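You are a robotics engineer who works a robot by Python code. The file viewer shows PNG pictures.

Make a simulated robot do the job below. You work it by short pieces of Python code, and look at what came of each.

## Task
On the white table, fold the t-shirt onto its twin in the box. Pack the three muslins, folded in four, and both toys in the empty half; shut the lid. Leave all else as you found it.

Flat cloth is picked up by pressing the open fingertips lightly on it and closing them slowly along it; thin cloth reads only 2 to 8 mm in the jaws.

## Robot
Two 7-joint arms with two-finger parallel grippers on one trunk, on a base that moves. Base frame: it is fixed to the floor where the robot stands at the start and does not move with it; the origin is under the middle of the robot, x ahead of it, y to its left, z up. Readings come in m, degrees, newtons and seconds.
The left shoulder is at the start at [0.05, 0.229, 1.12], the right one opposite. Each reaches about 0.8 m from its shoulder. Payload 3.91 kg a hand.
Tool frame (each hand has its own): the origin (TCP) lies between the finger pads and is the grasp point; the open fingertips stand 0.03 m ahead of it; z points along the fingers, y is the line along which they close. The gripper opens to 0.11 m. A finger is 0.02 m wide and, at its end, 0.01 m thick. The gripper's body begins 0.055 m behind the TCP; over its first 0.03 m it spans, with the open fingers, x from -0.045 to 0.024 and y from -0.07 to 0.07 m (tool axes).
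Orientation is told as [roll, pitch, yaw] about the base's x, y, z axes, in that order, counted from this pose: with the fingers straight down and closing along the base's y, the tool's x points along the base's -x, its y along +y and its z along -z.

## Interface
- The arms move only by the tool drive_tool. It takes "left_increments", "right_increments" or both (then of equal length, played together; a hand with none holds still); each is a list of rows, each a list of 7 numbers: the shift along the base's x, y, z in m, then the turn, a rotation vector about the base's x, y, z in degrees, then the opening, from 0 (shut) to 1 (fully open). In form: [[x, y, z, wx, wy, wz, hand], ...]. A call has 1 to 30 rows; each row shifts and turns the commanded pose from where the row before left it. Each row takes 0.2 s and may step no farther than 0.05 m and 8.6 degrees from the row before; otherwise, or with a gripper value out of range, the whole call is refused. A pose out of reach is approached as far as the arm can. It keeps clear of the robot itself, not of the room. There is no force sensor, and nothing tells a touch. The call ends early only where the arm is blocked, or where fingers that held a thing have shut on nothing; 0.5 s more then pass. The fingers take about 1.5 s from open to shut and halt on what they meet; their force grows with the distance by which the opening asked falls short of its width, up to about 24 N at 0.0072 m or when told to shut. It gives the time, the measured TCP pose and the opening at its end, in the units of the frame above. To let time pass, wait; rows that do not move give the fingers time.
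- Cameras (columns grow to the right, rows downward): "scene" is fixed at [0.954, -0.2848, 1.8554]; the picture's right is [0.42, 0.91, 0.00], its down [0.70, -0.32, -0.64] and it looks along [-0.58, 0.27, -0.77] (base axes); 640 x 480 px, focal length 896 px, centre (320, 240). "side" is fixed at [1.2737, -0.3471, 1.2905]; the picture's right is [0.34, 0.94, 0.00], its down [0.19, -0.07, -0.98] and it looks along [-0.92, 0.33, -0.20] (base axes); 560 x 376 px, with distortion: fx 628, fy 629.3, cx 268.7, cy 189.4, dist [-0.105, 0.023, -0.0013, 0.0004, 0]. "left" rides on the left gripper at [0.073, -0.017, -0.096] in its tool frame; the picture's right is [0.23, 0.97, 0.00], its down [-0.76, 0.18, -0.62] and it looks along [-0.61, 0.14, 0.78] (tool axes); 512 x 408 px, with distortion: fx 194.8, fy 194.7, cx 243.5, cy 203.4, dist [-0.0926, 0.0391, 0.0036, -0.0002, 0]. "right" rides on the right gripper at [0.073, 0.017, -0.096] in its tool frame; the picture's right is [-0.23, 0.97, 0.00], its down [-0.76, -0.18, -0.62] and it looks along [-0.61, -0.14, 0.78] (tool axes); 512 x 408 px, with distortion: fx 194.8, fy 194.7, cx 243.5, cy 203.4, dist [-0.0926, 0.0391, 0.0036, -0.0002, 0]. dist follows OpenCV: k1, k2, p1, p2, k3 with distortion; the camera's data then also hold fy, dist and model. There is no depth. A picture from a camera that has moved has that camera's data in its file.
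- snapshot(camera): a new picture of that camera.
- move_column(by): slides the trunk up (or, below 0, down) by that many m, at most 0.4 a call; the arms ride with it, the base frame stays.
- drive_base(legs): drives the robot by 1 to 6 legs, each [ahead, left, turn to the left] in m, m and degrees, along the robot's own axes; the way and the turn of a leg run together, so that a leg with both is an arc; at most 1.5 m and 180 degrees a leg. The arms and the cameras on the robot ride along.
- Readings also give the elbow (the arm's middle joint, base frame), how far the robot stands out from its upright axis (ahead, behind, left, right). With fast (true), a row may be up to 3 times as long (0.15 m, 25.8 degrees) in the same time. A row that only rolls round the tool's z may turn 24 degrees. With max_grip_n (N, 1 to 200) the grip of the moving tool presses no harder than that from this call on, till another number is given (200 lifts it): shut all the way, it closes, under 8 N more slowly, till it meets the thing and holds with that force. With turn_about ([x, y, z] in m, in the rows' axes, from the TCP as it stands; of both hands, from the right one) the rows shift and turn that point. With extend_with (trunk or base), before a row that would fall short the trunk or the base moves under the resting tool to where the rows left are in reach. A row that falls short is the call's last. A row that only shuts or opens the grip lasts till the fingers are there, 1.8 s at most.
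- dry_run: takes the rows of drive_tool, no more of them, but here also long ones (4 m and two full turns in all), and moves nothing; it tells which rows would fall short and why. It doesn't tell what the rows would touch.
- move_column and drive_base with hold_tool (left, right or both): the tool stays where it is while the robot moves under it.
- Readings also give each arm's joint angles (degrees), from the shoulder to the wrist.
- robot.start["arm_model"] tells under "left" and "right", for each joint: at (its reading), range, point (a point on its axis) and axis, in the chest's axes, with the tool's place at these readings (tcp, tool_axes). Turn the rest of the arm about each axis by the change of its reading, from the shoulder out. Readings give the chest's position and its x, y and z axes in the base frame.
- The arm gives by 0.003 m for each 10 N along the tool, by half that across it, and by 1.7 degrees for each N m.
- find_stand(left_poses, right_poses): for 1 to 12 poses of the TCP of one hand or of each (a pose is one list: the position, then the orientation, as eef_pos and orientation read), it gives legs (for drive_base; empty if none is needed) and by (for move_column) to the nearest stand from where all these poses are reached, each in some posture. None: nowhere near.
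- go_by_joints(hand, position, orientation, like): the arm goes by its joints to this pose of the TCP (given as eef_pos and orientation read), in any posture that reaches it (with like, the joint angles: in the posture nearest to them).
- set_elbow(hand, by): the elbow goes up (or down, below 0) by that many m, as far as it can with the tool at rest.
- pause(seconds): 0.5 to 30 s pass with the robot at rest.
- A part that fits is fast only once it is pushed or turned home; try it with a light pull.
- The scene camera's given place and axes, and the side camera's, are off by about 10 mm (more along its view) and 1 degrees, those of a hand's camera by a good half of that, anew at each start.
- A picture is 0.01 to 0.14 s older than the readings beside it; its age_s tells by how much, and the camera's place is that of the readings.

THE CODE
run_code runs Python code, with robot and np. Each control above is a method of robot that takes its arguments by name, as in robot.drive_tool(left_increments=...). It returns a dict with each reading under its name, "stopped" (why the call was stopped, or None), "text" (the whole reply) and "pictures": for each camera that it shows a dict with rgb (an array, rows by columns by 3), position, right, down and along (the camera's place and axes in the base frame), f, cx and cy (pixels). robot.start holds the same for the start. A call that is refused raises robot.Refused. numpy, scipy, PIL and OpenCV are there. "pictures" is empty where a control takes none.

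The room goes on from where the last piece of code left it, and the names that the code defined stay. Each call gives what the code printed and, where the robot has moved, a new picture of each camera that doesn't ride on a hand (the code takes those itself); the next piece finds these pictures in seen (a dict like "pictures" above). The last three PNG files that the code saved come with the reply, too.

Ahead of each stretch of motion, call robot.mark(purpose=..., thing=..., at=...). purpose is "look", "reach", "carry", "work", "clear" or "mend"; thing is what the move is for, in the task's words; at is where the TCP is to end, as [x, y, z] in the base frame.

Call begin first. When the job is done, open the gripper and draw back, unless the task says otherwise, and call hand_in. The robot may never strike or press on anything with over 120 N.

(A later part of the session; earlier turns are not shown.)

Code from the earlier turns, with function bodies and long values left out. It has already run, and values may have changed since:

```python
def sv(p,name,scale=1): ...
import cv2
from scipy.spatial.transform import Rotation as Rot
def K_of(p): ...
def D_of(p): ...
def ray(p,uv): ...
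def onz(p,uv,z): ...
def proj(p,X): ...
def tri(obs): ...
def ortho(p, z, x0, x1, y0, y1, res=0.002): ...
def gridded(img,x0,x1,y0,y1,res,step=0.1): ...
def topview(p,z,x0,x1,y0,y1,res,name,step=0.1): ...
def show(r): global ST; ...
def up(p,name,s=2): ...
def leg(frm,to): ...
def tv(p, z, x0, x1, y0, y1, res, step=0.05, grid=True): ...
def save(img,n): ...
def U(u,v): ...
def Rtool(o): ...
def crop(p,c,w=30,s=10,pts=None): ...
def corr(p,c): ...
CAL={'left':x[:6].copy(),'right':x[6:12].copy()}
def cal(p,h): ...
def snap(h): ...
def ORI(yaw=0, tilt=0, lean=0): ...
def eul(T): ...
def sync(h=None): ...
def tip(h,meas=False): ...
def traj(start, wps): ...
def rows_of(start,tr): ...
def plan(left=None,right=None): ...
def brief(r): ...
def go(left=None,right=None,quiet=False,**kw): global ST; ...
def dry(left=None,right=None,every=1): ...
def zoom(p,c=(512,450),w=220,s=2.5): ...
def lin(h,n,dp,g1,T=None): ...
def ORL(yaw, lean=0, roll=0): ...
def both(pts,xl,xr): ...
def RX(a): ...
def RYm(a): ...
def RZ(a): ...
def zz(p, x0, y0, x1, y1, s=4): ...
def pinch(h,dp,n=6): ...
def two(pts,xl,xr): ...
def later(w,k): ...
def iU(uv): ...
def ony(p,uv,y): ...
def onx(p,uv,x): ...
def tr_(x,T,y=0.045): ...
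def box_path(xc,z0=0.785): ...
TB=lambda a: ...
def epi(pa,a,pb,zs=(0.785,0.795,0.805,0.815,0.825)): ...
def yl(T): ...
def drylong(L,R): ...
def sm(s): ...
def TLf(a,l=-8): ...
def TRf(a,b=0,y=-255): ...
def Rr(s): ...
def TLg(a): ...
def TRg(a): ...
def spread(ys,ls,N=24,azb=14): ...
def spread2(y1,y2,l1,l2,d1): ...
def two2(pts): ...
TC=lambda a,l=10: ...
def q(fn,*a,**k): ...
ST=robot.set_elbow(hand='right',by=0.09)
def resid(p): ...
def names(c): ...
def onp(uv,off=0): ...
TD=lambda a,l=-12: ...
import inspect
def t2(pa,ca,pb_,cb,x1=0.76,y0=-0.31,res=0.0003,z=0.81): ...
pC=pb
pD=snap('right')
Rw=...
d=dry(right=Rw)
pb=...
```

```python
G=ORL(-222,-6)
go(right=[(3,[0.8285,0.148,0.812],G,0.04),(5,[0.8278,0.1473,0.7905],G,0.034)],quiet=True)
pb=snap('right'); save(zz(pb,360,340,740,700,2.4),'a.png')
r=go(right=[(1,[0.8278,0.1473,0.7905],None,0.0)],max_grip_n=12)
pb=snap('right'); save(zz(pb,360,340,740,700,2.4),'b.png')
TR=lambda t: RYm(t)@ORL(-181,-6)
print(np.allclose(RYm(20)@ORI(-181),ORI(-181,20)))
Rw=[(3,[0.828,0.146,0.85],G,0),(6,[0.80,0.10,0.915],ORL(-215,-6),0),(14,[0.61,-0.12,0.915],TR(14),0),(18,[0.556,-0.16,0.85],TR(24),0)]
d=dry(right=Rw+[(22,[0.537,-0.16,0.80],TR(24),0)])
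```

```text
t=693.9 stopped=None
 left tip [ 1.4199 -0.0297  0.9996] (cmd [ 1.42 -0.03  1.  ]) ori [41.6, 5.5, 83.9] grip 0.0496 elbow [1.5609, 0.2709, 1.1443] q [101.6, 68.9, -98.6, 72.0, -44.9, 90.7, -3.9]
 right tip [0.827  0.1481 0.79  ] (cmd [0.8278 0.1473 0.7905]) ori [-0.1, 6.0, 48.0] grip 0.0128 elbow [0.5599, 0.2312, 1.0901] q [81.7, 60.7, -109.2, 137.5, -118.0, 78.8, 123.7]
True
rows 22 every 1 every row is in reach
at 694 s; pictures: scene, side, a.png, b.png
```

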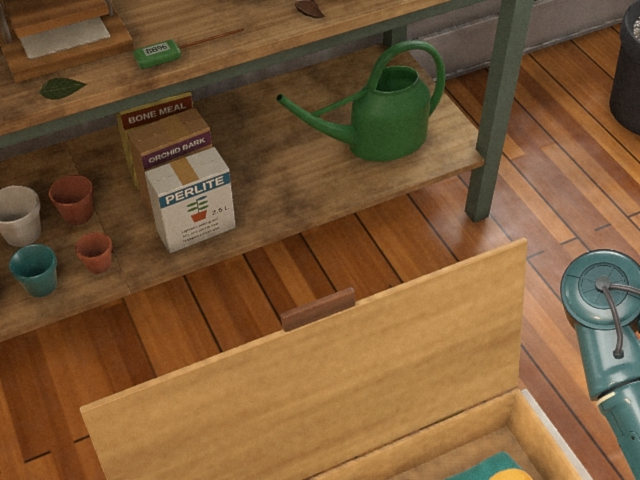

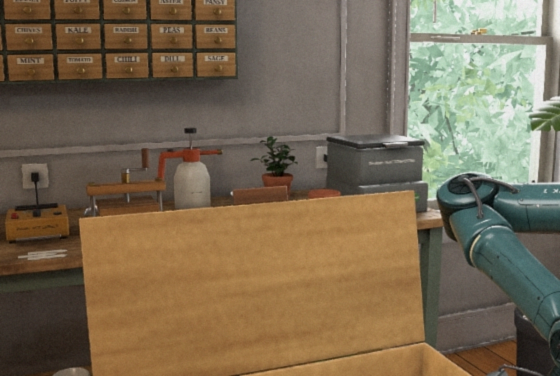

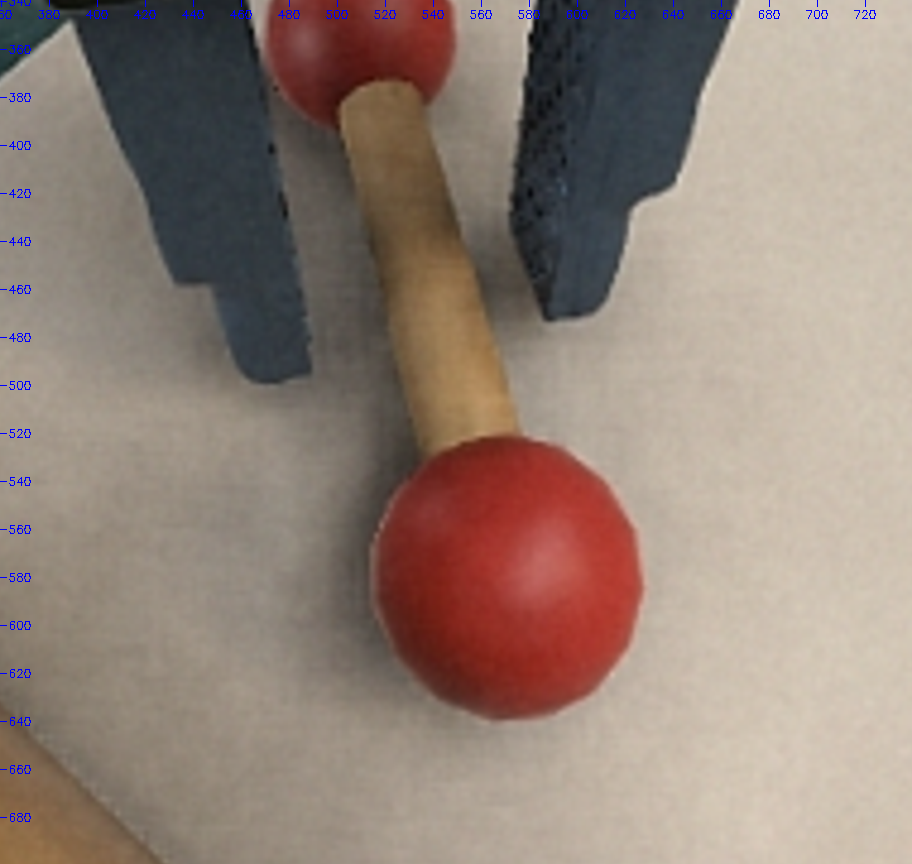

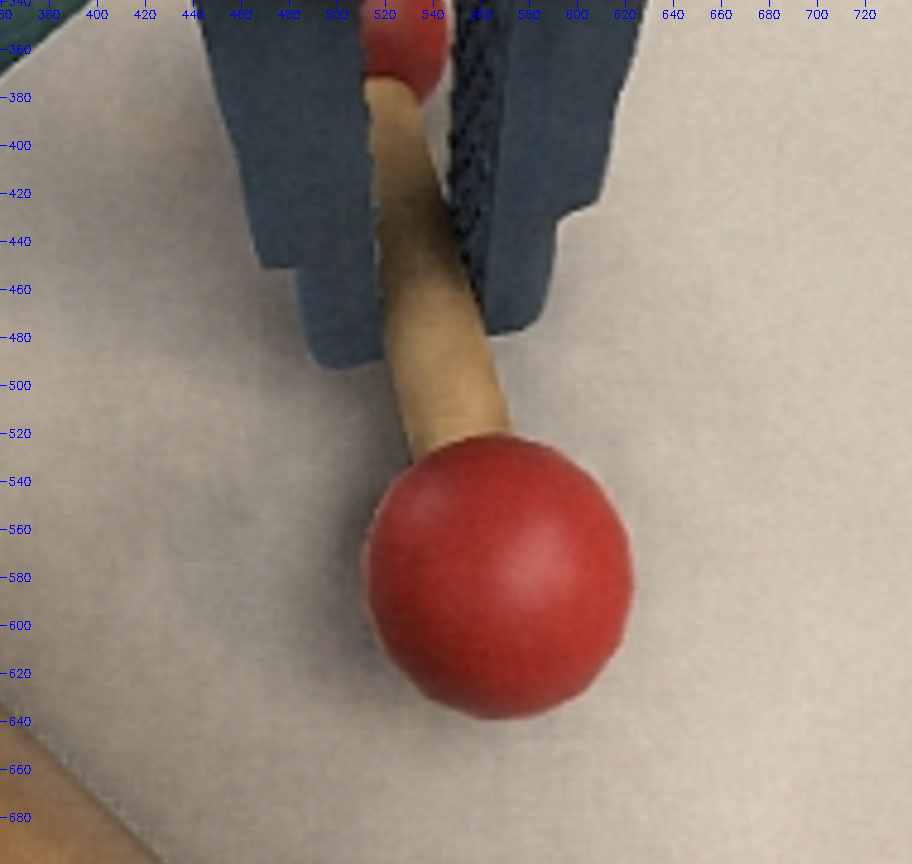

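```python
robot.mark(purpose='carry',thing='toy rattle',at=[0.549,-0.157,0.827])
go(right=Rw)
pb=snap('right'); up(pb,'r.png'); save(tv(pb,0.785,0.48,0.66,-0.28,-0.04,0.0003,step=0.01),'t.png')
```

```text
t=697.9 stopped=None
 left tip [ 1.4198 -0.0298  0.9997] (cmd [ 1.42 -0.03  1.  ]) ori [41.6, 5.5, 83.9] grip 0.0496 elbow [1.5611, 0.2711, 1.143] q [101.7, 68.9, -98.5, 72.0, -44.9, 90.8, -3.7]
 right tip [ 0.555  -0.1594  0.8498] (cmd [ 0.556 -0.16   0.85 ]) ori [23.9, 6.1, 91.4] grip 0.0128 elbow [0.6231, 0.1581, 1.11] q [88.8, 43.3, -104.1, 52.0, -106.7, 76.0, 13.7]
at 698 s; pictures: scene, side, r.png, t.png
```

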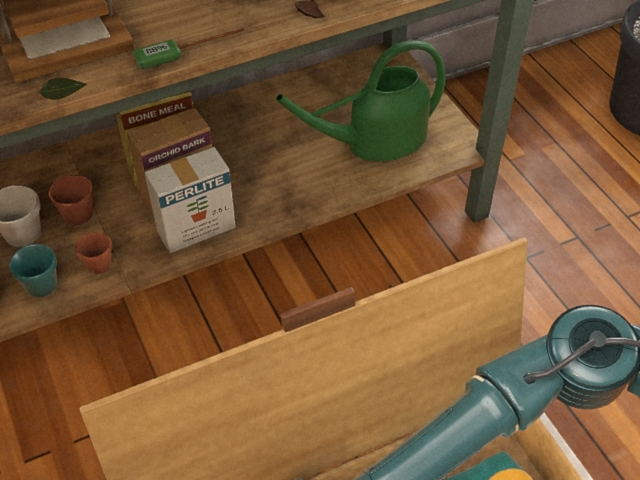

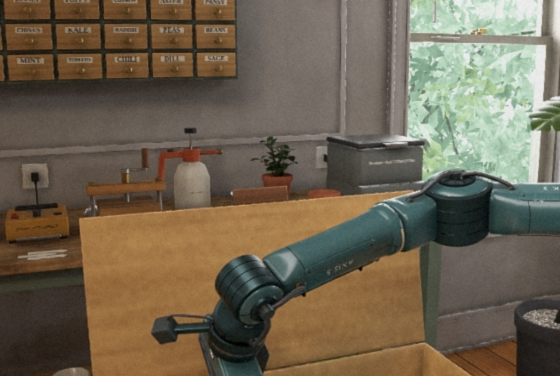

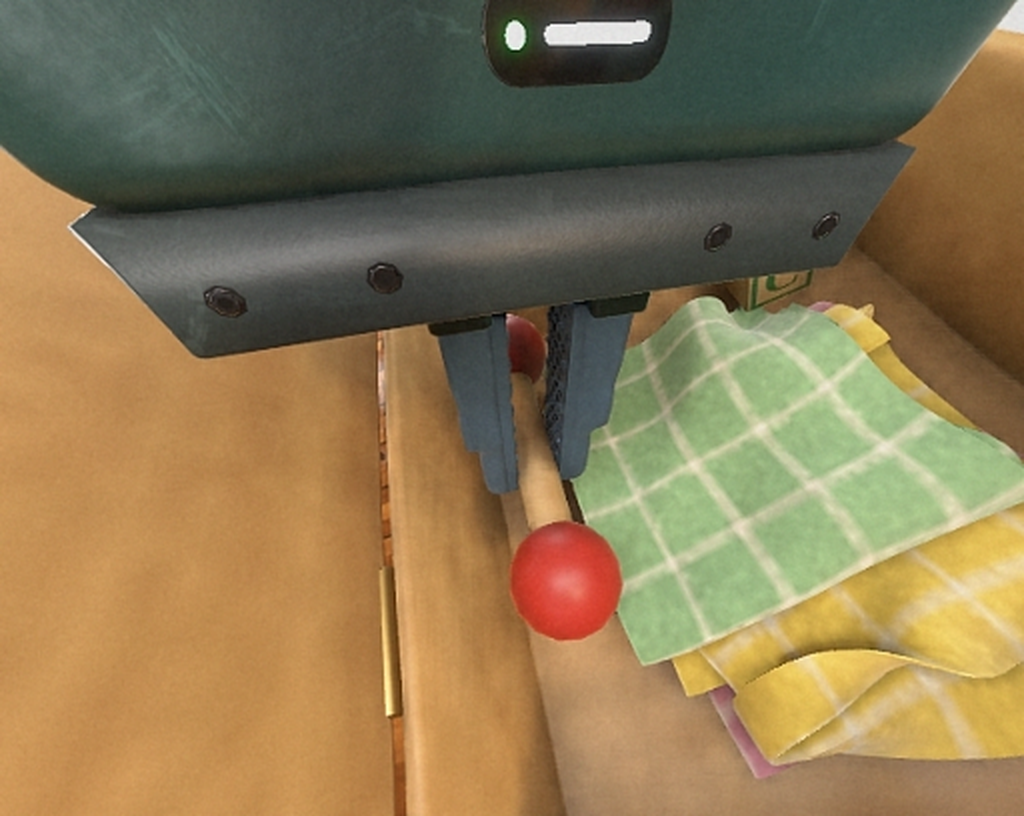

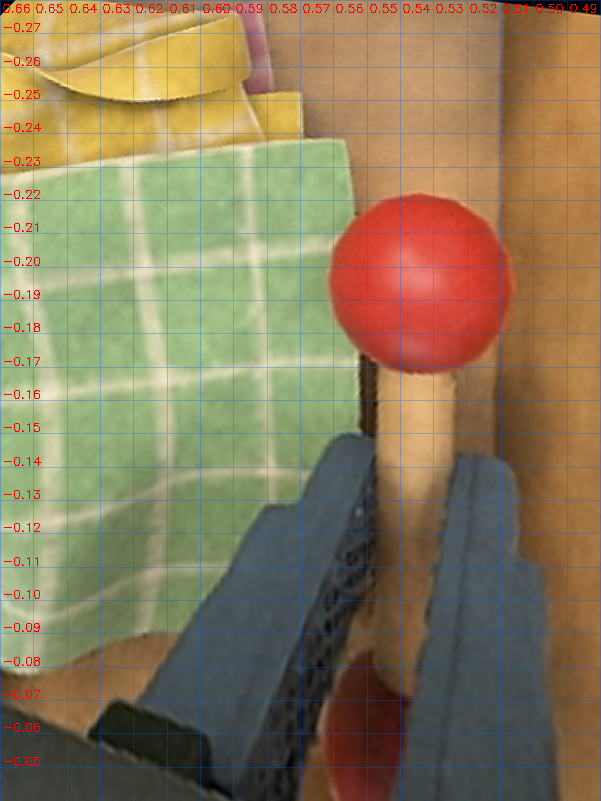

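```python
go(right=[(3,[0.539,-0.162,0.818],TR(24),0),(5,[0.5345,-0.163,0.8005],TR(24),0)])
pb=snap('right'); up(pb,'r.png')
```

```text
t=699.2 stopped=None
 left tip [ 1.42   -0.0296  0.9997] (cmd [ 1.42 -0.03  1.  ]) ori [41.6, 5.5, 83.9] grip 0.0496 elbow [1.5611, 0.2711, 1.143] q [101.7, 68.9, -98.5, 72.0, -44.9, 90.8, -3.7]
 right tip [ 0.5346 -0.1627  0.8007] (cmd [ 0.5345 -0.163   0.8005]) ori [23.9, 6.1, 91.4] grip 0.0132 elbow [0.636, 0.15, 1.0828] q [82.4, 40.1, -103.5, 42.0, -105.7, 69.4, 9.4]
at 699 s; pictures: scene, side, r.png
```

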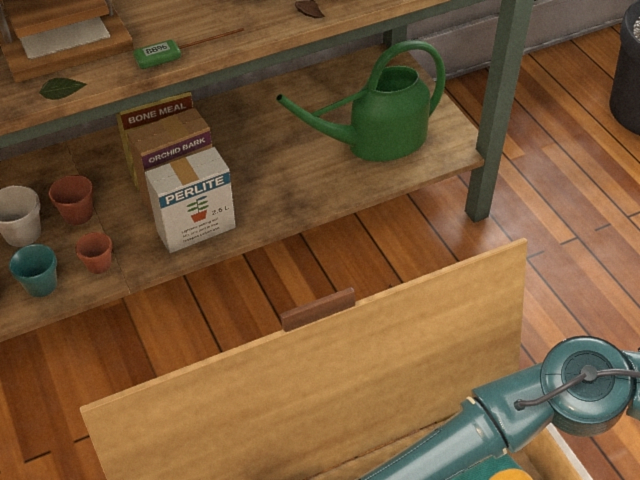

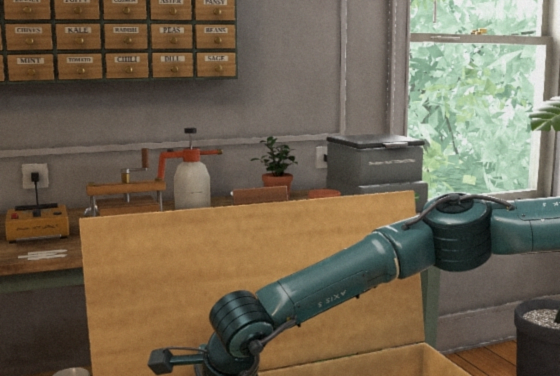

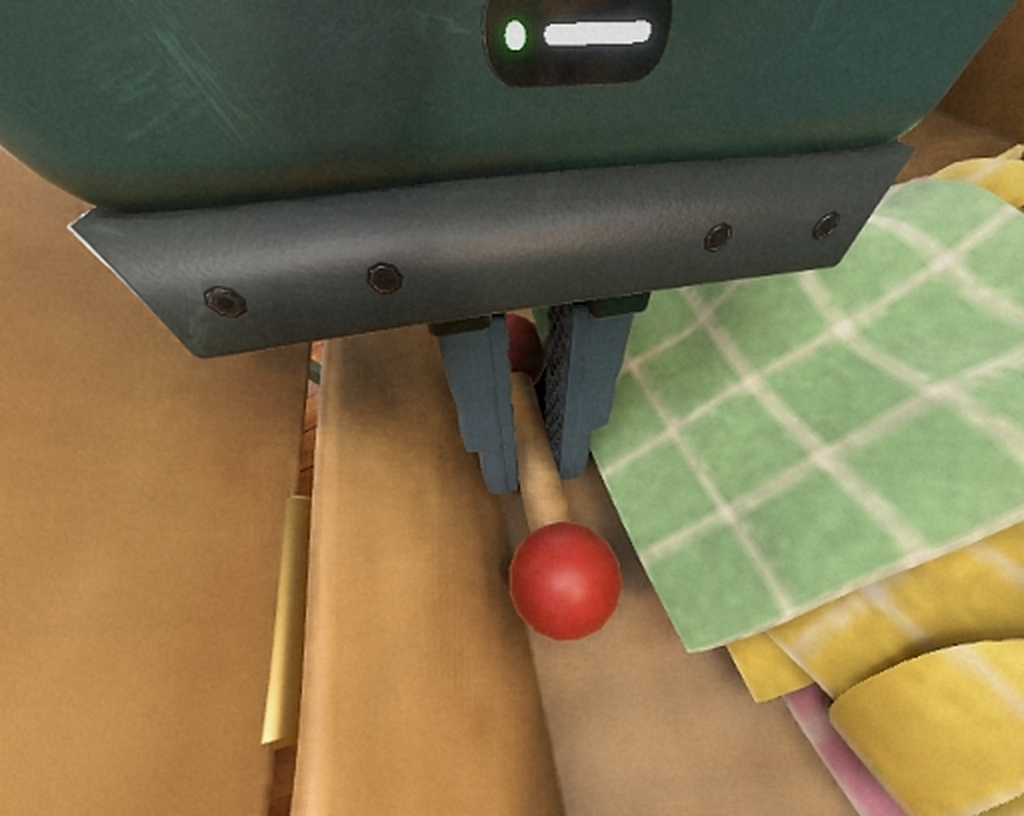

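```python
robot.mark(purpose='clear',thing='toy rattle',at=[0.605,-0.11,1.02])
go(right=[(1,[0.5345,-0.163,0.8005],None,0.021)],quiet=True)
Rw=[(2,[0.542,-0.161,0.82],TR(24),0.022),(4,[0.56,-0.157,0.865],TR(23),0.025),(9,[0.60,-0.115,0.99],ORI(-181,10,8),0.04)]
d=dry(right=Rw)
if 'every row' in d['text']:
    go(right=Rw)
    pE=snap('right'); up(pE,'r.png'); save(tv(pE,0.80,0.48,0.78,-0.33,0.22,0.0006),'t.png')
```

```text
rows 9 every 1 every row is in reach
t=702.3 stopped=None
 left tip [ 1.4199 -0.0298  0.9996] (cmd [ 1.42 -0.03  1.  ]) ori [41.6, 5.5, 83.9] grip 0.0496 elbow [1.5609, 0.2709, 1.144] q [101.7, 68.9, -98.5, 71.9, -44.9, 90.8, -3.8]
 right tip [ 0.5993 -0.1145  0.9894] (cmd [ 0.6   -0.115  0.99 ]) ori [10.0, 8.3, 90.3] grip 0.0400 elbow [0.5769, 0.209, 1.1651] q [104.1, 55.3, -96.9, 70.8, -95.8, 91.7, 14.9]
at 702 s; pictures: scene, side, r.png, t.png
```

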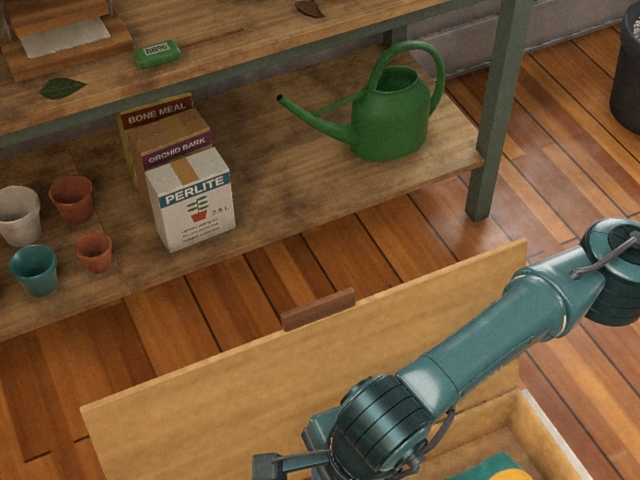

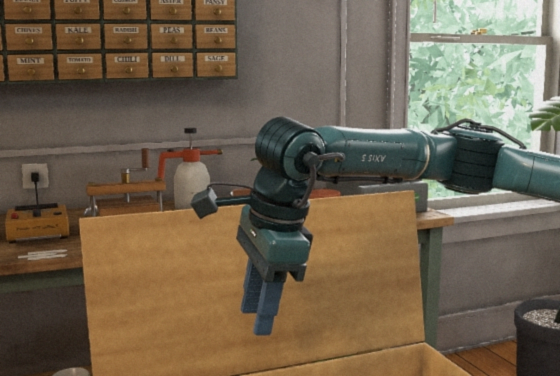

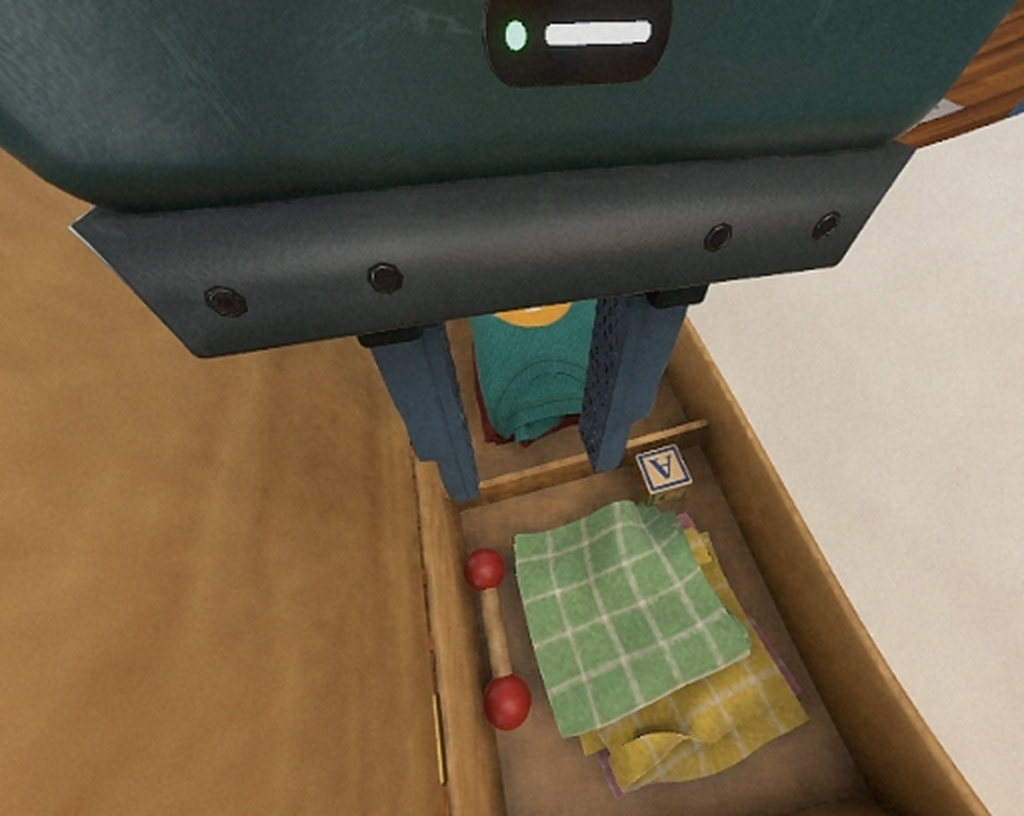

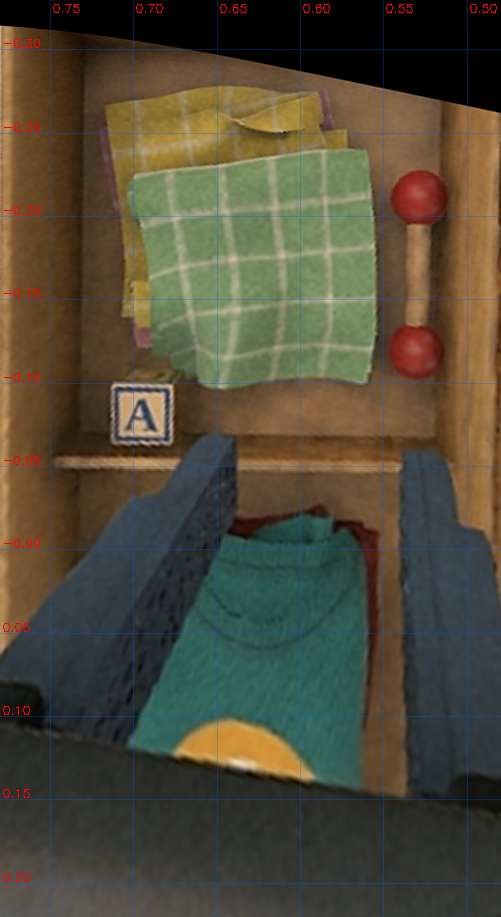

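```python
sc=snap('scene'); sd=snap('side')
save(cv2.resize(sc['rgb'][275:345,265:375],None,fx=9,fy=9,interpolation=cv2.INTER_CUBIC),'a.png')
save(cv2.resize(sd['rgb'][175:225,215:305],None,fx=10,fy=10,interpolation=cv2.INTER_CUBIC),'b.png')
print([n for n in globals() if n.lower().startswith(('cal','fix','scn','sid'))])
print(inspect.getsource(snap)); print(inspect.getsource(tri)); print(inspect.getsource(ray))
print(CAL)
```

```text
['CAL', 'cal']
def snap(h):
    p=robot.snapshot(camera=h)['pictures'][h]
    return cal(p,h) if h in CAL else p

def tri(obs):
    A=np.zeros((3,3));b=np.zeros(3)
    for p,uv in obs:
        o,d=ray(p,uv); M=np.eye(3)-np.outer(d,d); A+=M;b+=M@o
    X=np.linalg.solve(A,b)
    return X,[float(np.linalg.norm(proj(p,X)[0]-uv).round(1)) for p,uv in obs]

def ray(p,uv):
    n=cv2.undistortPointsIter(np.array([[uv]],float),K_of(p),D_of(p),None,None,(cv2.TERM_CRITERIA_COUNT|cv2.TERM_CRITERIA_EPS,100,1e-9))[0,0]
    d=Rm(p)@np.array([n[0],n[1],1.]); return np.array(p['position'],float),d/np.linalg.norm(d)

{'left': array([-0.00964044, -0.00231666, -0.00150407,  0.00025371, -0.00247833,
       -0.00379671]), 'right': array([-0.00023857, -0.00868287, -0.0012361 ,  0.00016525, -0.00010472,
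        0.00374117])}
at 702 s; pictures: a.png, b.png
```

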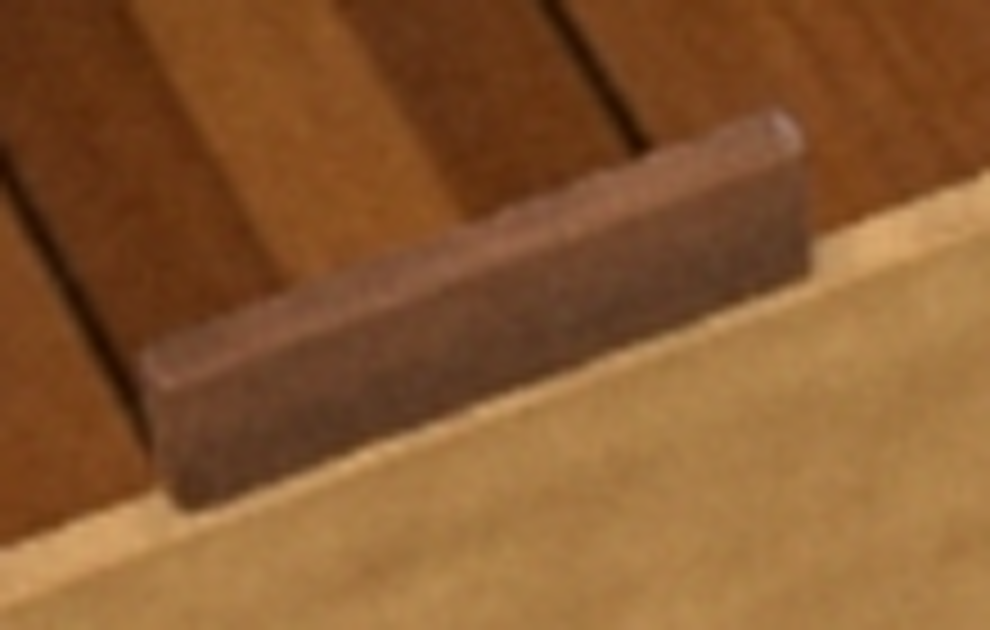

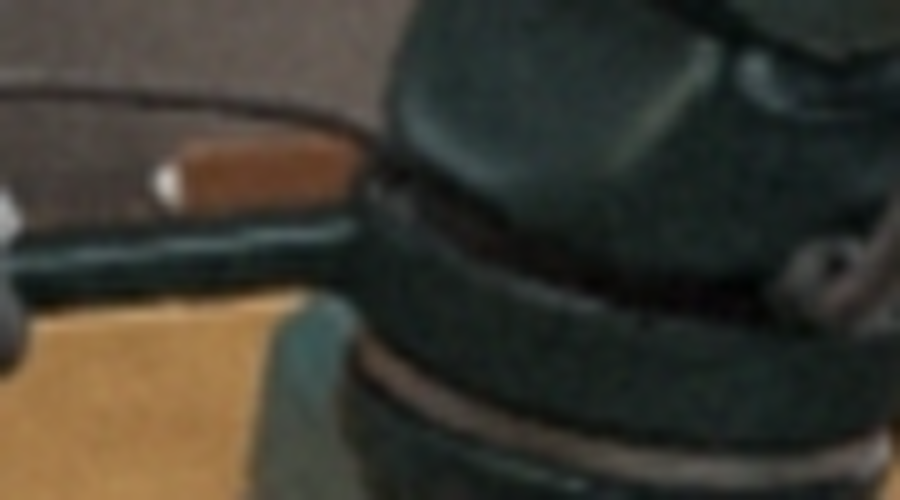

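```python
AM=robot.start['arm_model']['right']
print(AM)
import types
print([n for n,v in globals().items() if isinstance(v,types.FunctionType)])
```

```text
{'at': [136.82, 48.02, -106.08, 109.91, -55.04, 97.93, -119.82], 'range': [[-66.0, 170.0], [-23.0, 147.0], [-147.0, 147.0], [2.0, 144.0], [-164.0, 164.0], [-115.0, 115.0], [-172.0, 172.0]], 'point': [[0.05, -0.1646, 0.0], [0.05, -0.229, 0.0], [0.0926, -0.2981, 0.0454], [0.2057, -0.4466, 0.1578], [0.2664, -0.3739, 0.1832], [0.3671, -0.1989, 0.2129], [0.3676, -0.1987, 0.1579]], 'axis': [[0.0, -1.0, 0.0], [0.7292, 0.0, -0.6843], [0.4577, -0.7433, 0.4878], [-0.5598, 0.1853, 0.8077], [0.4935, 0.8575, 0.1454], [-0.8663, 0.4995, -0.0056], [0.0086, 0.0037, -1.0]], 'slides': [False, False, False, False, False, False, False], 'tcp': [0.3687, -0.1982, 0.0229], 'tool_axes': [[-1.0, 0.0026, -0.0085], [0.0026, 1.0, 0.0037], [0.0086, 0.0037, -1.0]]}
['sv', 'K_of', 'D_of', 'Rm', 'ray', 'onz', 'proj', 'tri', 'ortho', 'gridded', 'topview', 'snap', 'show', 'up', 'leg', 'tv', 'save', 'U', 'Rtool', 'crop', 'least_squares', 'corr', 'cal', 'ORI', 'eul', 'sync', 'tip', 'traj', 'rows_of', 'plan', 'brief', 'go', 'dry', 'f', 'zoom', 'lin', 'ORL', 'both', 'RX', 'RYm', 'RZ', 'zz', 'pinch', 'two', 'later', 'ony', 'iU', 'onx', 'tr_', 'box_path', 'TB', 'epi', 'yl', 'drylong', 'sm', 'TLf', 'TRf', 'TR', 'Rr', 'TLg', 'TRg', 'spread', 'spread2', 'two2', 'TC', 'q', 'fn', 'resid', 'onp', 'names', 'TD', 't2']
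at 702 s; pictures: none, as the robot has not moved
```

```python
_ax=np.array(AM['axis'],float); _ax/=np.linalg.norm(_ax,axis=1)[:,None]; _pt=np.array(AM['point'],float); _at=np.array(AM['at'],float); _rg=np.array(AM['range'],float)
_T0=np.array(AM['tool_axes'],float).T
CH=np.array(ST['chest position']); CA=np.array(ST['chest axes'],float).T
def fkR(qd):
    Rr_=np.eye(3); t=np.zeros(3); P=[];A=[]
    for i in range(7):
        P.append(Rr_@_pt[i]+t); A.append(Rr_@_ax[i])
        Ri=Rot.from_rotvec(_ax[i]*np.radians(qd[i]-_at[i])).as_matrix()
        t=t+Rr_@(_pt[i]-Ri@_pt[i]); Rr_=Rr_@Ri
    return CH+CA@(Rr_@np.array(AM['tcp'])+t), CA@Rr_@_T0, CH+np.array(P)@CA.T, np.array(A)@CA.T
qn=np.array(ST['right_joint angles'])
a_,b_,P_,_=fkR(qn); print(a_,ST['right_eef_pos'],np.abs(b_-Rtool(ST['right_orientation'])).max(),P_[3],ST['right_elbow'],P_[5])
def ikR(q0,pos,Rt,it=30):
    qq=np.array(q0,float)
    for _ in range(it):
        p_,R_,P,A=fkR(qq); e=np.r_[pos-p_,0.3*Rot.from_matrix(Rt@R_.T).as_rotvec()]
        if np.linalg.norm(e)<1e-5: break
        J=np.vstack([np.cross(A,p_-P).T,0.3*A.T]); free=np.ones(7,bool)
        for _k in range(3):
            Jf=J*free; dq=np.degrees(Jf.T@np.linalg.solve(Jf@Jf.T+1e-5*np.eye(6),e))
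            bad=((qq+dq<_rg[:,0]+3)&(dq<0))|((qq+dq>_rg[:,1]-3)&(dq>0))
            if not bad.any(): break
            free&=~bad
        qq=qq+dq*min(1,10/np.abs(dq).max())
    return qq,np.linalg.norm(e)
HX,HZ=0.503,0.868
def lidpt(al,r,n=0.004,y=-0.057):  # al: lid's angle from upright, + toward closing; n: off the inner face, outward
    a=np.radians(al); return np.array([HX+r*np.sin(a)-n*np.cos(a),y,HZ+r*np.cos(a)+n*np.sin(a)])
def dlid(X,al):
    a=np.radians(al); d=X-np.array([HX,0,HZ]); r=d[0]*np.sin(a)+d[2]*np.cos(a); n=-d[0]*np.cos(a)+d[2]*np.sin(a)
    return np.linalg.norm([r-np.clip(r,0,0.242),n-np.clip(n,0,0.008),X[1]-np.clip(X[1],-0.31,0.2)])
def sim(seq,q0):
    qq=q0; p0,R0_,_,_=fkR(qq)
    for al,tp,Rt in seq:
        pos=tp-0.03*Rt[:,2]; rv=Rot.from_matrix(Rt@R0_.T).as_rotvec()
        for s in np.linspace(0,1,6)[1:]: qq,e=ikR(qq,p0+(pos-p0)*s,Rot.from_rotvec(rv*s).as_matrix()@R0_)
        p0,R0_=pos,Rt; _,_,P,_=fkR(qq)
        ce=dlid(P[3],al)-0.066; cf=min(dlid(P[3]+(P[5]-P[3])*s,al) for s in np.linspace(0,1,12))-0.05; cu=min(dlid(P[1]+(P[3]-P[1])*s,al) for s in np.linspace(0,1,12))-0.055
        print('%4d'%al,qq.round(0),'err %.3f'%e,'elb',P[3].round(3),'wr',P[5].round(3),'clr %.3f %.3f %.3f'%(ce,cf,cu))
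for lean,t0,t1 in ((30,-5,50),(40,-12,70),(50,-12,90)):
    print('lean',lean,t0,t1)
    als=[-12,0,15,30,45,60,75,90]
    seq=[(-12,np.array([0.55,-0.07,1.14]),ORI(-181,0,lean*0.7))]+[(al,lidpt(al,0.25),ORI(-181,t0+(t1-t0)*(al+12)/102,lean)) for al in als]
    sim(seq,qn)
```

```text
[ 0.60524943 -0.11038499  1.01901641] [0.6045, -0.1102, 1.0186] 0.0022395734964875368 [0.57771318 0.20878367 1.16507943] [0.5769, 0.209, 1.1651] [ 0.63810346 -0.08321793  1.20418018]
lean 30 -5 50
 -12 [119.  65. -88.  70. -90. 100.   5.] err 0.000 elb [0.548 0.268 1.192] wr [0.55  0.009 1.345] clr 0.080 0.096 0.091
 -12 [115.  74. -86.  59. -86.  90. -12.] err 0.000 elb [0.528 0.303 1.166] wr [0.431 0.053 1.301] clr 0.076 0.065 0.087
   0 [116.  77. -87.  76. -92.  89.   0.] err 0.000 elb [0.524 0.315 1.162] wr [0.504 0.053 1.308] clr 0.062 0.053 0.073
  15 [116.  76. -89.  93. -99.  90.  14.] err 0.000 elb [0.525 0.312 1.163] wr [0.596 0.053 1.298] clr 0.065 0.055 0.076
  30 [ 114.   72.  -91.  106. -107.   92.   27.] err 0.000 elb [0.532 0.293 1.167] wr [0.682 0.053 1.268] clr 0.086 0.074 0.085
  45 [ 111.   66.  -96.  115. -115.   95.   39.] err 0.000 elb [0.547 0.26  1.17 ] wr [0.76  0.053 1.219] clr 0.119 0.100 0.100
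  60 [ 105.   57. -101.  119. -125.   98.   50.] err 0.000 elb [0.572 0.217 1.165] wr [0.824 0.053 1.155] clr 0.150 0.114 0.125
  75 [  98.   48. -108.  118. -134.  102.   59.] err 0.000 elb [0.605 0.175 1.146] wr [0.871 0.053 1.078] clr 0.168 0.119 0.158
  90 [  90.   39. -115.  112. -142.  105.   65.] err 0.000 elb [0.639 0.145 1.114] wr [0.899 0.053 0.994] clr 0.172 0.122 0.183
lean 40 -12 70
 -12 [118.  71. -87.  77. -91.  93.   8.] err 0.000 elb [0.535 0.29  1.178] wr [0.55  0.033 1.334] clr 0.076 0.088 0.087
 -12 [112.  81. -85.  64. -78.  80. -10.] err 0.000 elb [0.518 0.335 1.148] wr [0.412 0.084 1.277] clr 0.090 0.053 0.101
   0 [114.  84. -85.  83. -89.  78.   2.] err 0.000 elb [0.515 0.348 1.143] wr [0.492 0.084 1.286] clr 0.086 0.050 0.097
  15 [ 114.   83.  -87.  101. -102.   80.   15.] err 0.000 elb [0.516 0.344 1.145] wr [0.592 0.084 1.277] clr 0.089 0.053 0.099
  30 [ 112.   78.  -90.  115. -116.   84.   28.] err 0.000 elb [0.522 0.318 1.151] wr [0.687 0.084 1.243] clr 0.101 0.064 0.098
  45 [ 107.   69.  -96.  124. -130.   92.   40.] err 0.000 elb [0.538 0.273 1.157] wr [0.771 0.084 1.188] clr 0.120 0.078 0.101
  60 [ 101.   57. -104.  126. -143.  101.   49.] err 0.000 elb [0.57  0.216 1.15 ] wr [0.838 0.084 1.114] clr 0.137 0.084 0.116
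  75 [  93.   45. -112.  122. -154.  110.   55.] err 0.000 elb [0.614 0.165 1.124] wr [0.886 0.084 1.026] clr 0.145 0.084 0.141
  90 [  94.   29. -133.  111. -151.  111.   68.] err 0.000 elb [0.685 0.117 1.125] wr [0.911 0.084 0.93 ] clr 0.183 0.100 0.193
lean 50 -12 90
 -12 [117.  76. -86.  84. -92.  86.  10.] err 0.000 elb [0.525 0.312 1.165] wr [0.55  0.056 1.32 ] clr 0.081 0.084 0.092
 -12 [111.  89. -86.  74. -75.  67.  -9.] err 0.000 elb [0.511 0.371 1.131] wr [0.418 0.112 1.25 ] clr 0.117 0.046 0.128
   0 [112.  91. -86.  92. -91.  66.   3.] err 0.000 elb [0.511 0.382 1.128] wr [0.499 0.112 1.259] clr 0.117 0.046 0.128
  15 [ 111.   89.  -87.  110. -110.   69.   16.] err 0.000 elb [0.511 0.374 1.13 ] wr [0.6   0.112 1.247] clr 0.116 0.045 0.124
  30 [ 107.   83.  -90.  124. -129.   77.   28.] err 0.000 elb [0.516 0.342 1.137] wr [0.695 0.112 1.209] clr 0.117 0.046 0.111
  45 [ 102.   72.  -97.  131. -148.   90.   37.] err 0.000 elb [0.532 0.285 1.141] wr [0.777 0.112 1.148] clr 0.120 0.050 0.102
  60 [ 109.   55. -123.  131. -159.  100.   50.] err 0.000 elb [0.576 0.212 1.171] wr [0.84  0.112 1.067] clr 0.152 0.065 0.126
  75 [ 104.   35. -139.  123. -160.  110.   62.] err 0.000 elb [0.655 0.139 1.171] wr [0.88  0.112 0.973] clr 0.180 0.072 0.162
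  90 [  93.   24. -143.  107. -161.  111.   60.] err 0.030 elb [0.708 0.107 1.12 ] wr [0.897 0.09  0.887] clr 0.178 0.075 0.189
at 702 s; pictures: none, as the robot has not moved
```

```python
robot.mark(purpose='reach',thing='lid',at=[0.448,-0.042,1.125])
Rw=[(6,[0.555,-0.07,1.135],ORI(-181,2,24),0.04)]
Rw2=[(3,[0.49,-0.05,1.155],ORI(-181,-6,29),0.04),(5,[0.452,-0.045,1.145],ORI(-181,-10,30),0.04)]
d=dry(right=Rw+[(6+i,a,b,c) for i,a,b,c in Rw2])
if 'every row' in d['text']:
    go(right=Rw); pF=snap('right'); up(pF,'a.png')
```

```text
rows 11 every 1 every row is in reach
t=703.9 stopped=None
 left tip [ 1.4199 -0.0297  0.9996] (cmd [ 1.42 -0.03  1.  ]) ori [41.6, 5.5, 83.9] grip 0.0496 elbow [1.5609, 0.2709, 1.144] q [101.6, 68.9, -98.5, 72.0, -44.9, 90.8, -3.8]
 right tip [ 0.5547 -0.069   1.1348] (cmd [ 0.555 -0.07   1.135]) ori [1.8, 24.0, 89.7] grip 0.0400 elbow [0.5401, 0.2782, 1.1819] q [116.7, 68.3, -85.7, 76.2, -92.6, 97.1, 8.0]
at 704 s; pictures: scene, side, a.png
```

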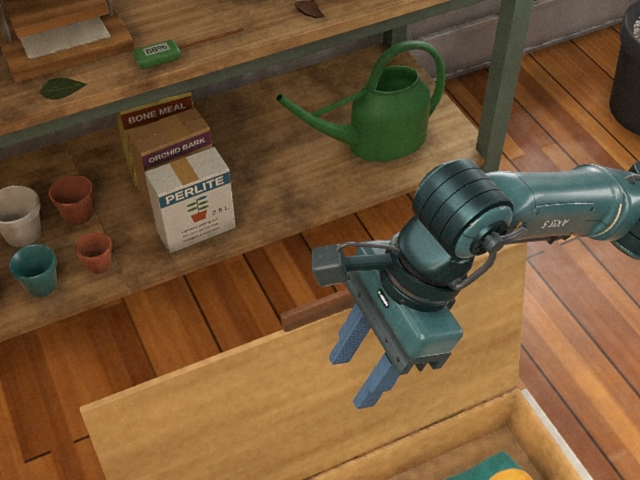

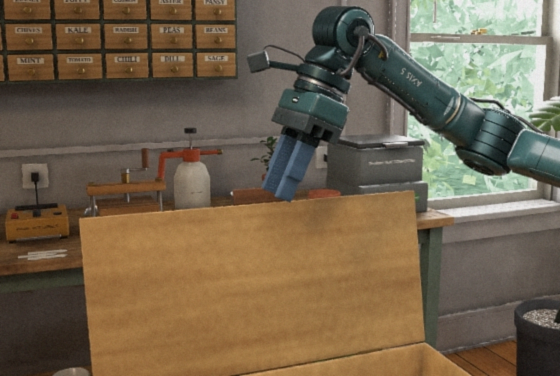

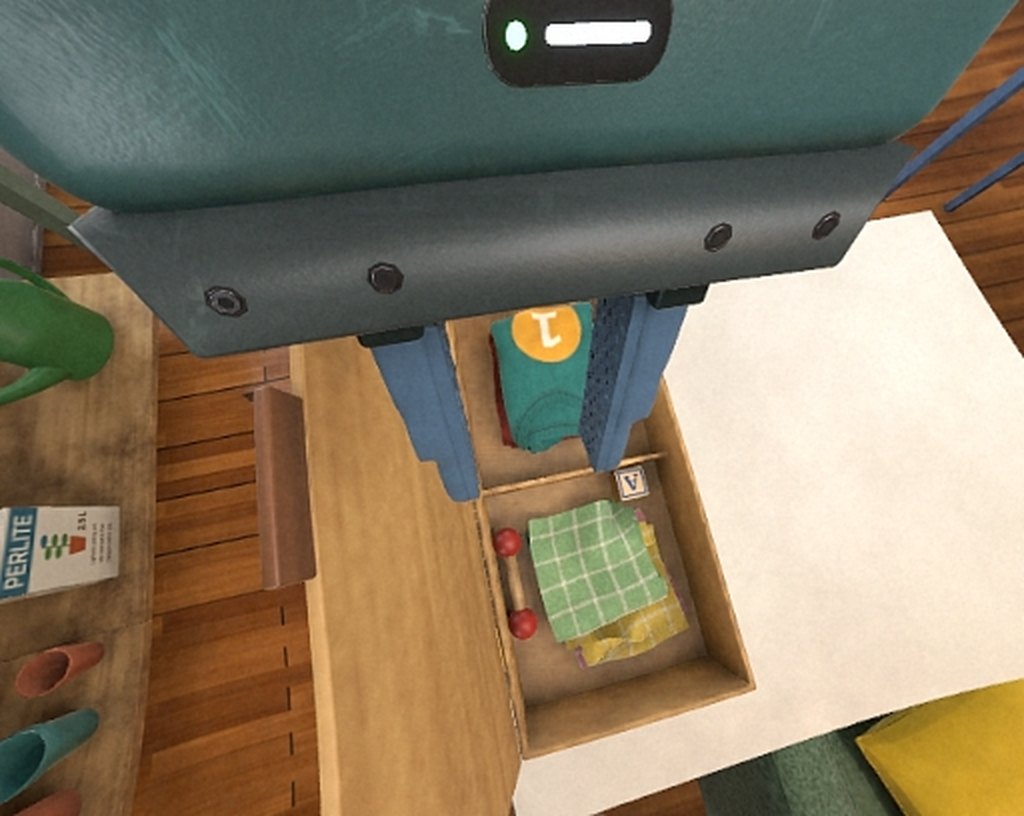

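```python
A1=tri([(pF,U(278,587)),(sc,(282.8,317.6))]); A2=tri([(pF,U(271,387)),(sc,(353.7,290.9))]); print(A1,A2)
print([onz(pF,U(*uv),1.112).round(4) for uv in [(278,587),(271,387),(263,589),(254,386)]])
if max(A1[0][2],A2[0][2])<1.13:
    go(right=Rw2); pG=snap('right'); up(pG,'a.png'); save(zz(pF,230,360,350,610,4),'b.png')
```

```text
(array([ 0.4438943 , -0.09597703,  1.0922    ]), [9.1, 6.2]) (array([ 0.43689532, -0.00349379,  1.07723548]), [5.5, 4.8])
[array([ 0.4479, -0.0965,  1.112 ]), array([ 0.4517, -0.0142,  1.112 ]), array([ 0.4422, -0.096 ,  1.112 ]), array([ 0.4445, -0.0122,  1.112 ])]
t=705.4 stopped=None
 left tip [ 1.4199 -0.0297  0.9996] (cmd [ 1.42 -0.03  1.  ]) ori [41.6, 5.5, 83.9] grip 0.0496 elbow [1.5609, 0.2709, 1.144] q [101.6, 68.9, -98.5, 72.0, -44.9, 90.8, -3.8]
 right tip [ 0.4518 -0.0446  1.1449] (cmd [ 0.452 -0.045  1.145]) ori [-12.4, 29.4, 83.1] grip 0.0400 elbow [0.532, 0.2971, 1.1781] q [119.0, 72.0, -84.2, 53.3, -84.5, 96.0, -11.9]
at 705 s; pictures: scene, side, a.png, b.png
```

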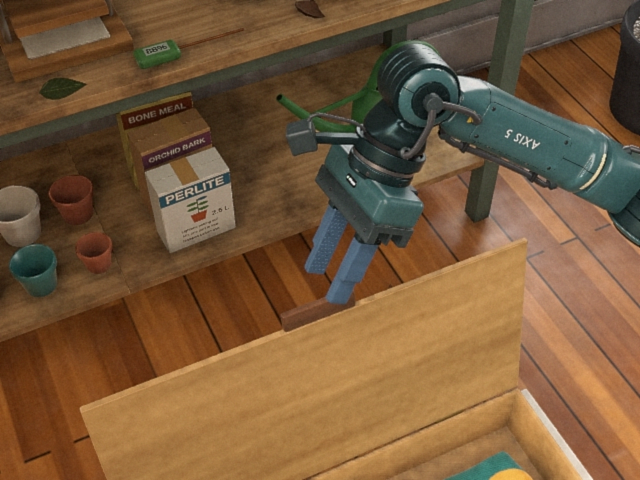

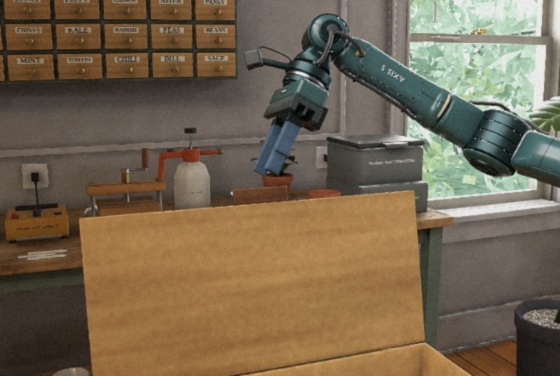

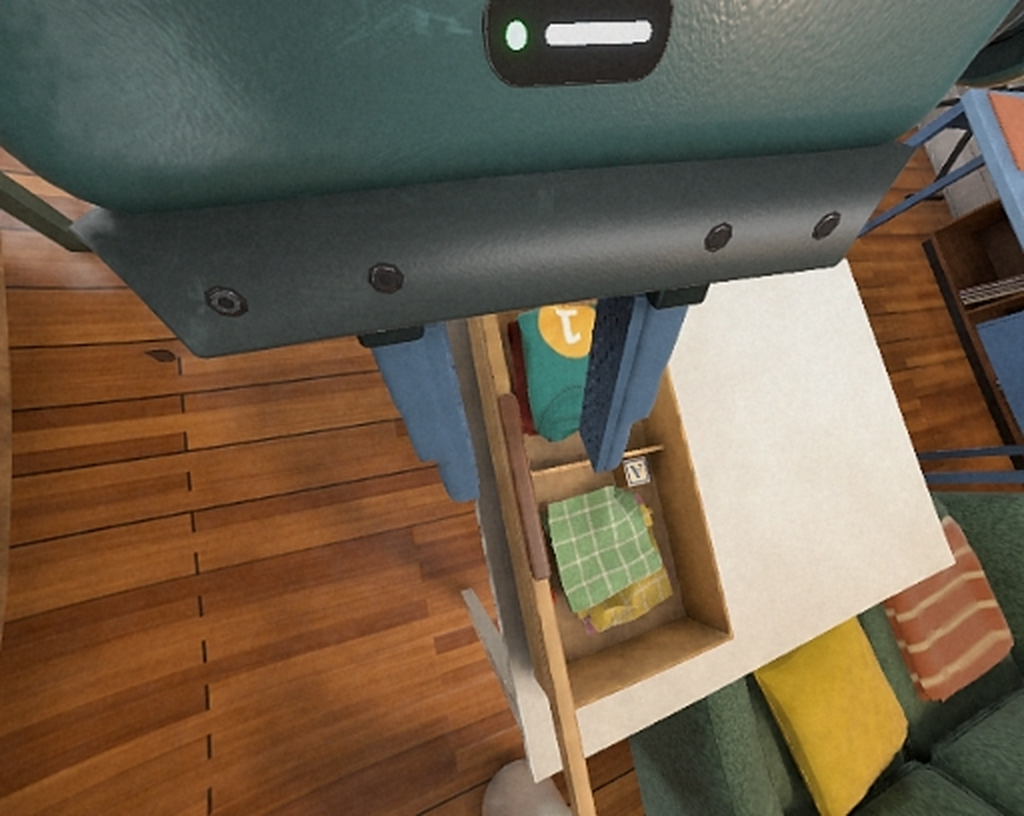

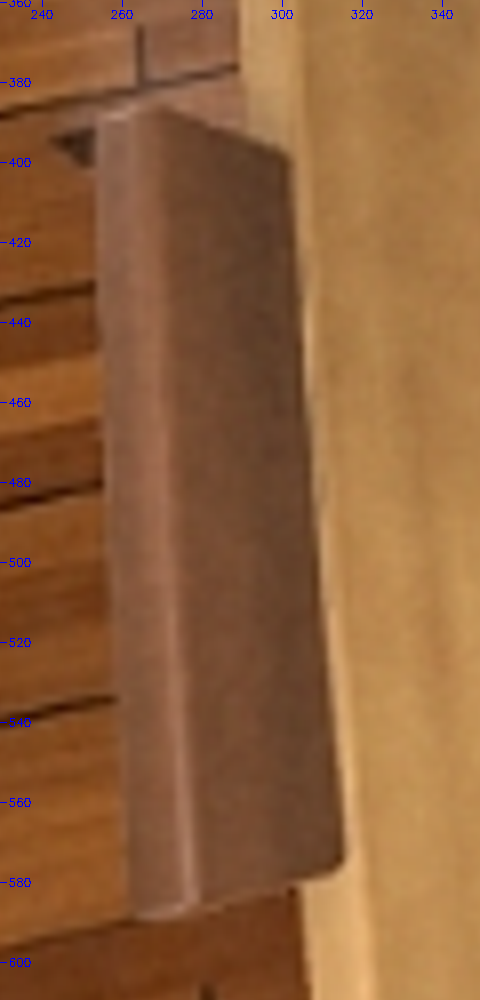

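```python
save(zz(pG,470,380,590,600,4.5),'a.png')
for nm,a,b in (('far inner',(277,586),(549,576)),('far outer',(262,589),(534,579)),('near inner',(269,385),(515,394)),('near outer',(254,389),(501,396))):
    print(nm,tri([(pF,U(*a)),(pG,U(*b))]))
save(zz(pE,400,660,520,810,6),'b.png'); save(zz(pF,470,640,770,800,3.3),'c.png')
```

```text
far inner (array([ 0.45417033, -0.0950384 ,  1.12328392]), [0.5, 0.4])
far outer (array([ 0.44807584, -0.09488874,  1.12192895]), [0.7, 0.6])
near inner (array([ 0.45656425, -0.01778877,  1.12226539]), [0.1, 0.1])
near outer (array([ 0.4503047 , -0.01789104,  1.12196913]), [0.1, 0.1])
at 705 s; pictures: a.png, b.png, c.png
```

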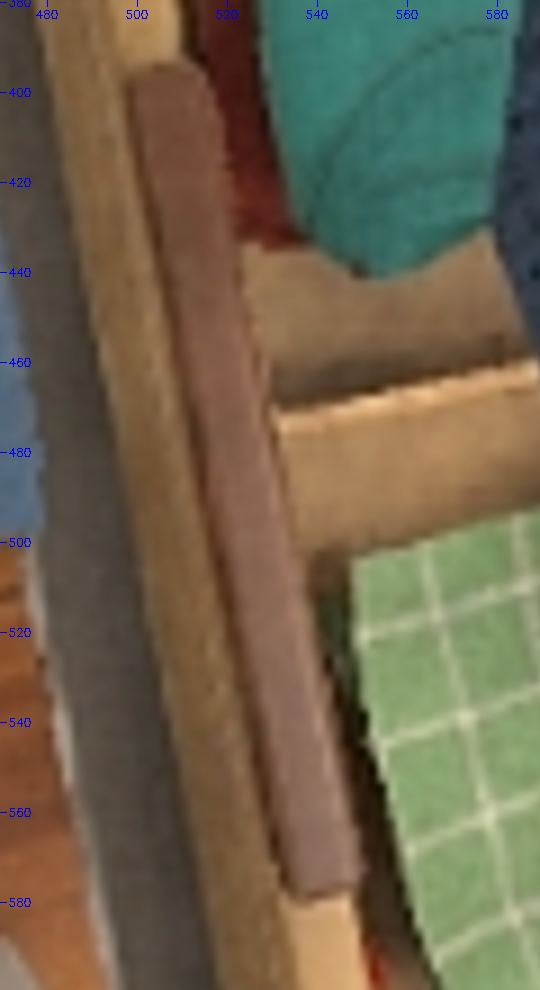

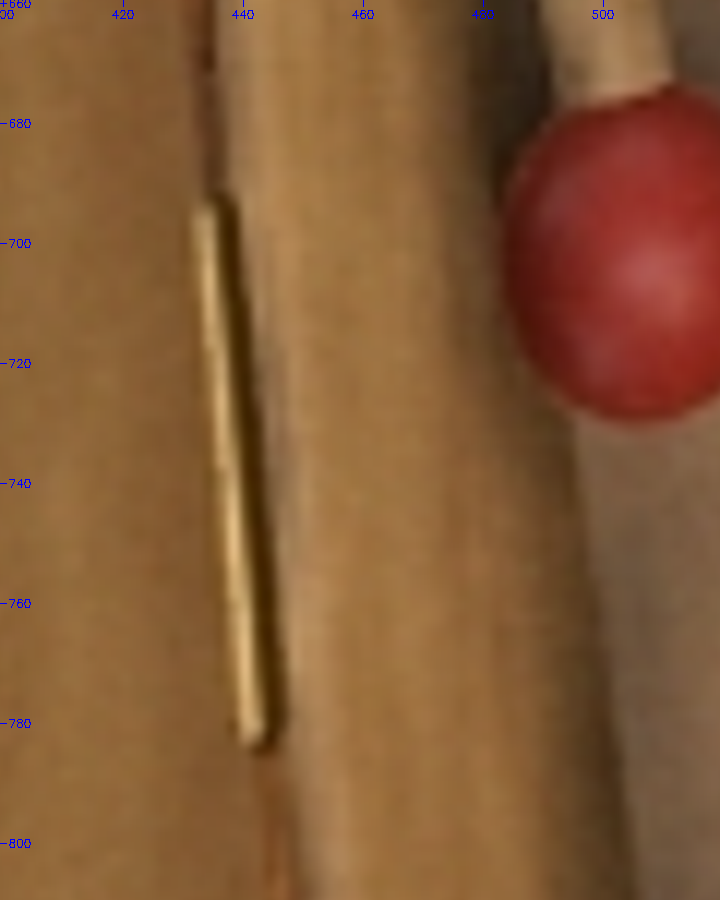

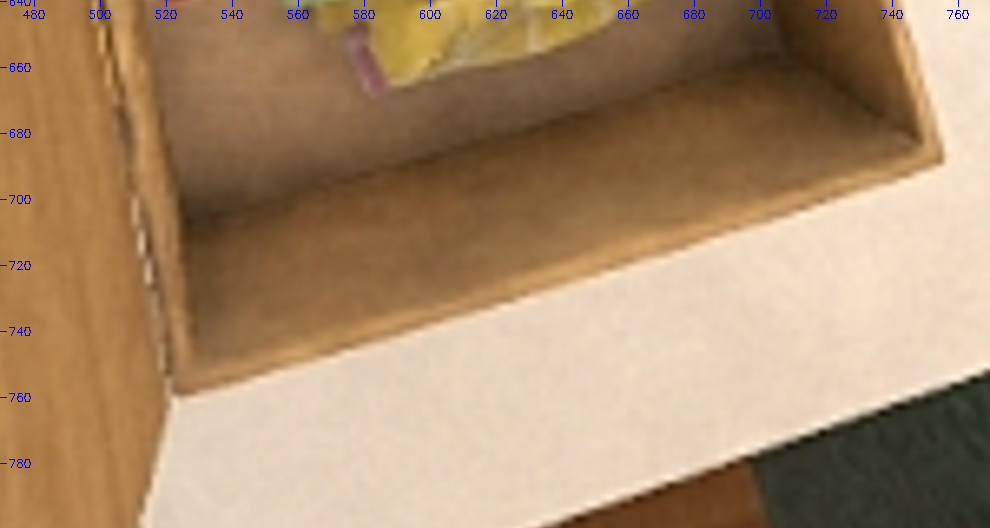

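```python
print(tri([(pE,U(435.5,693)),(pb,U(298,497))]),tri([(pE,U(443,784)),(pb,U(273,744))]))
print('front far corner',tri([(pF,U(756,688)),(pG,U(733,637))]))
for z in (0.858,0.862,0.866):
    print(z,[onz(pF,U(*uv),z).round(4).tolist() for uv in [(756,688),(522,760),(667,378)]],[onz(pD,U(*uv),z).round(4).tolist() for uv in [(655,412),(770,620),(880,812)]],[onz(pE,U(*uv),z).round(4).tolist() for uv in [(690,320),(985,812)]])
print('lid top edge',tri([(pF,U(315,577)),(pG,U(548.5,580))]))
```

```text
(array([ 0.50843595, -0.1884045 ,  0.8759173 ]), [0.4, 1.0]) (array([ 0.50758788, -0.22623443,  0.87727381]), [2.0, 7.9])
front far corner (array([ 0.73945073, -0.31248845,  0.87496769]), [0.0, 0.0])
0.858 [[0.7479, -0.322, 0.858], [0.5046, -0.3179, 0.858], [0.755, 0.0166, 0.858]] [[0.7487, -0.0665, 0.858], [0.7488, -0.1561, 0.858], [0.7481, -0.1994, 0.858]] [[0.7508, 0.0157, 0.858], [0.7464, -0.2872, 0.858]]
0.862 [[0.7459, -0.3198, 0.862], [0.5049, -0.3156, 0.862], [0.7529, 0.0156, 0.862]] [[0.7464, -0.0691, 0.862], [0.7465, -0.1561, 0.862], [0.7457, -0.1981, 0.862]] [[0.7486, 0.0129, 0.862], [0.7442, -0.2854, 0.862]]
0.866 [[0.7439, -0.3175, 0.866], [0.5053, -0.3134, 0.866], [0.7509, 0.0146, 0.866]] [[0.7441, -0.0717, 0.866], [0.7441, -0.1561, 0.866], [0.7434, -0.1969, 0.866]] [[0.7463, 0.0101, 0.866], [0.7421, -0.2836, 0.866]]
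lid top edge (array([ 0.45896502, -0.09856507,  1.1072609 ]), [3.6, 3.1])
at 705 s; pictures: none, as the robot has not moved
```

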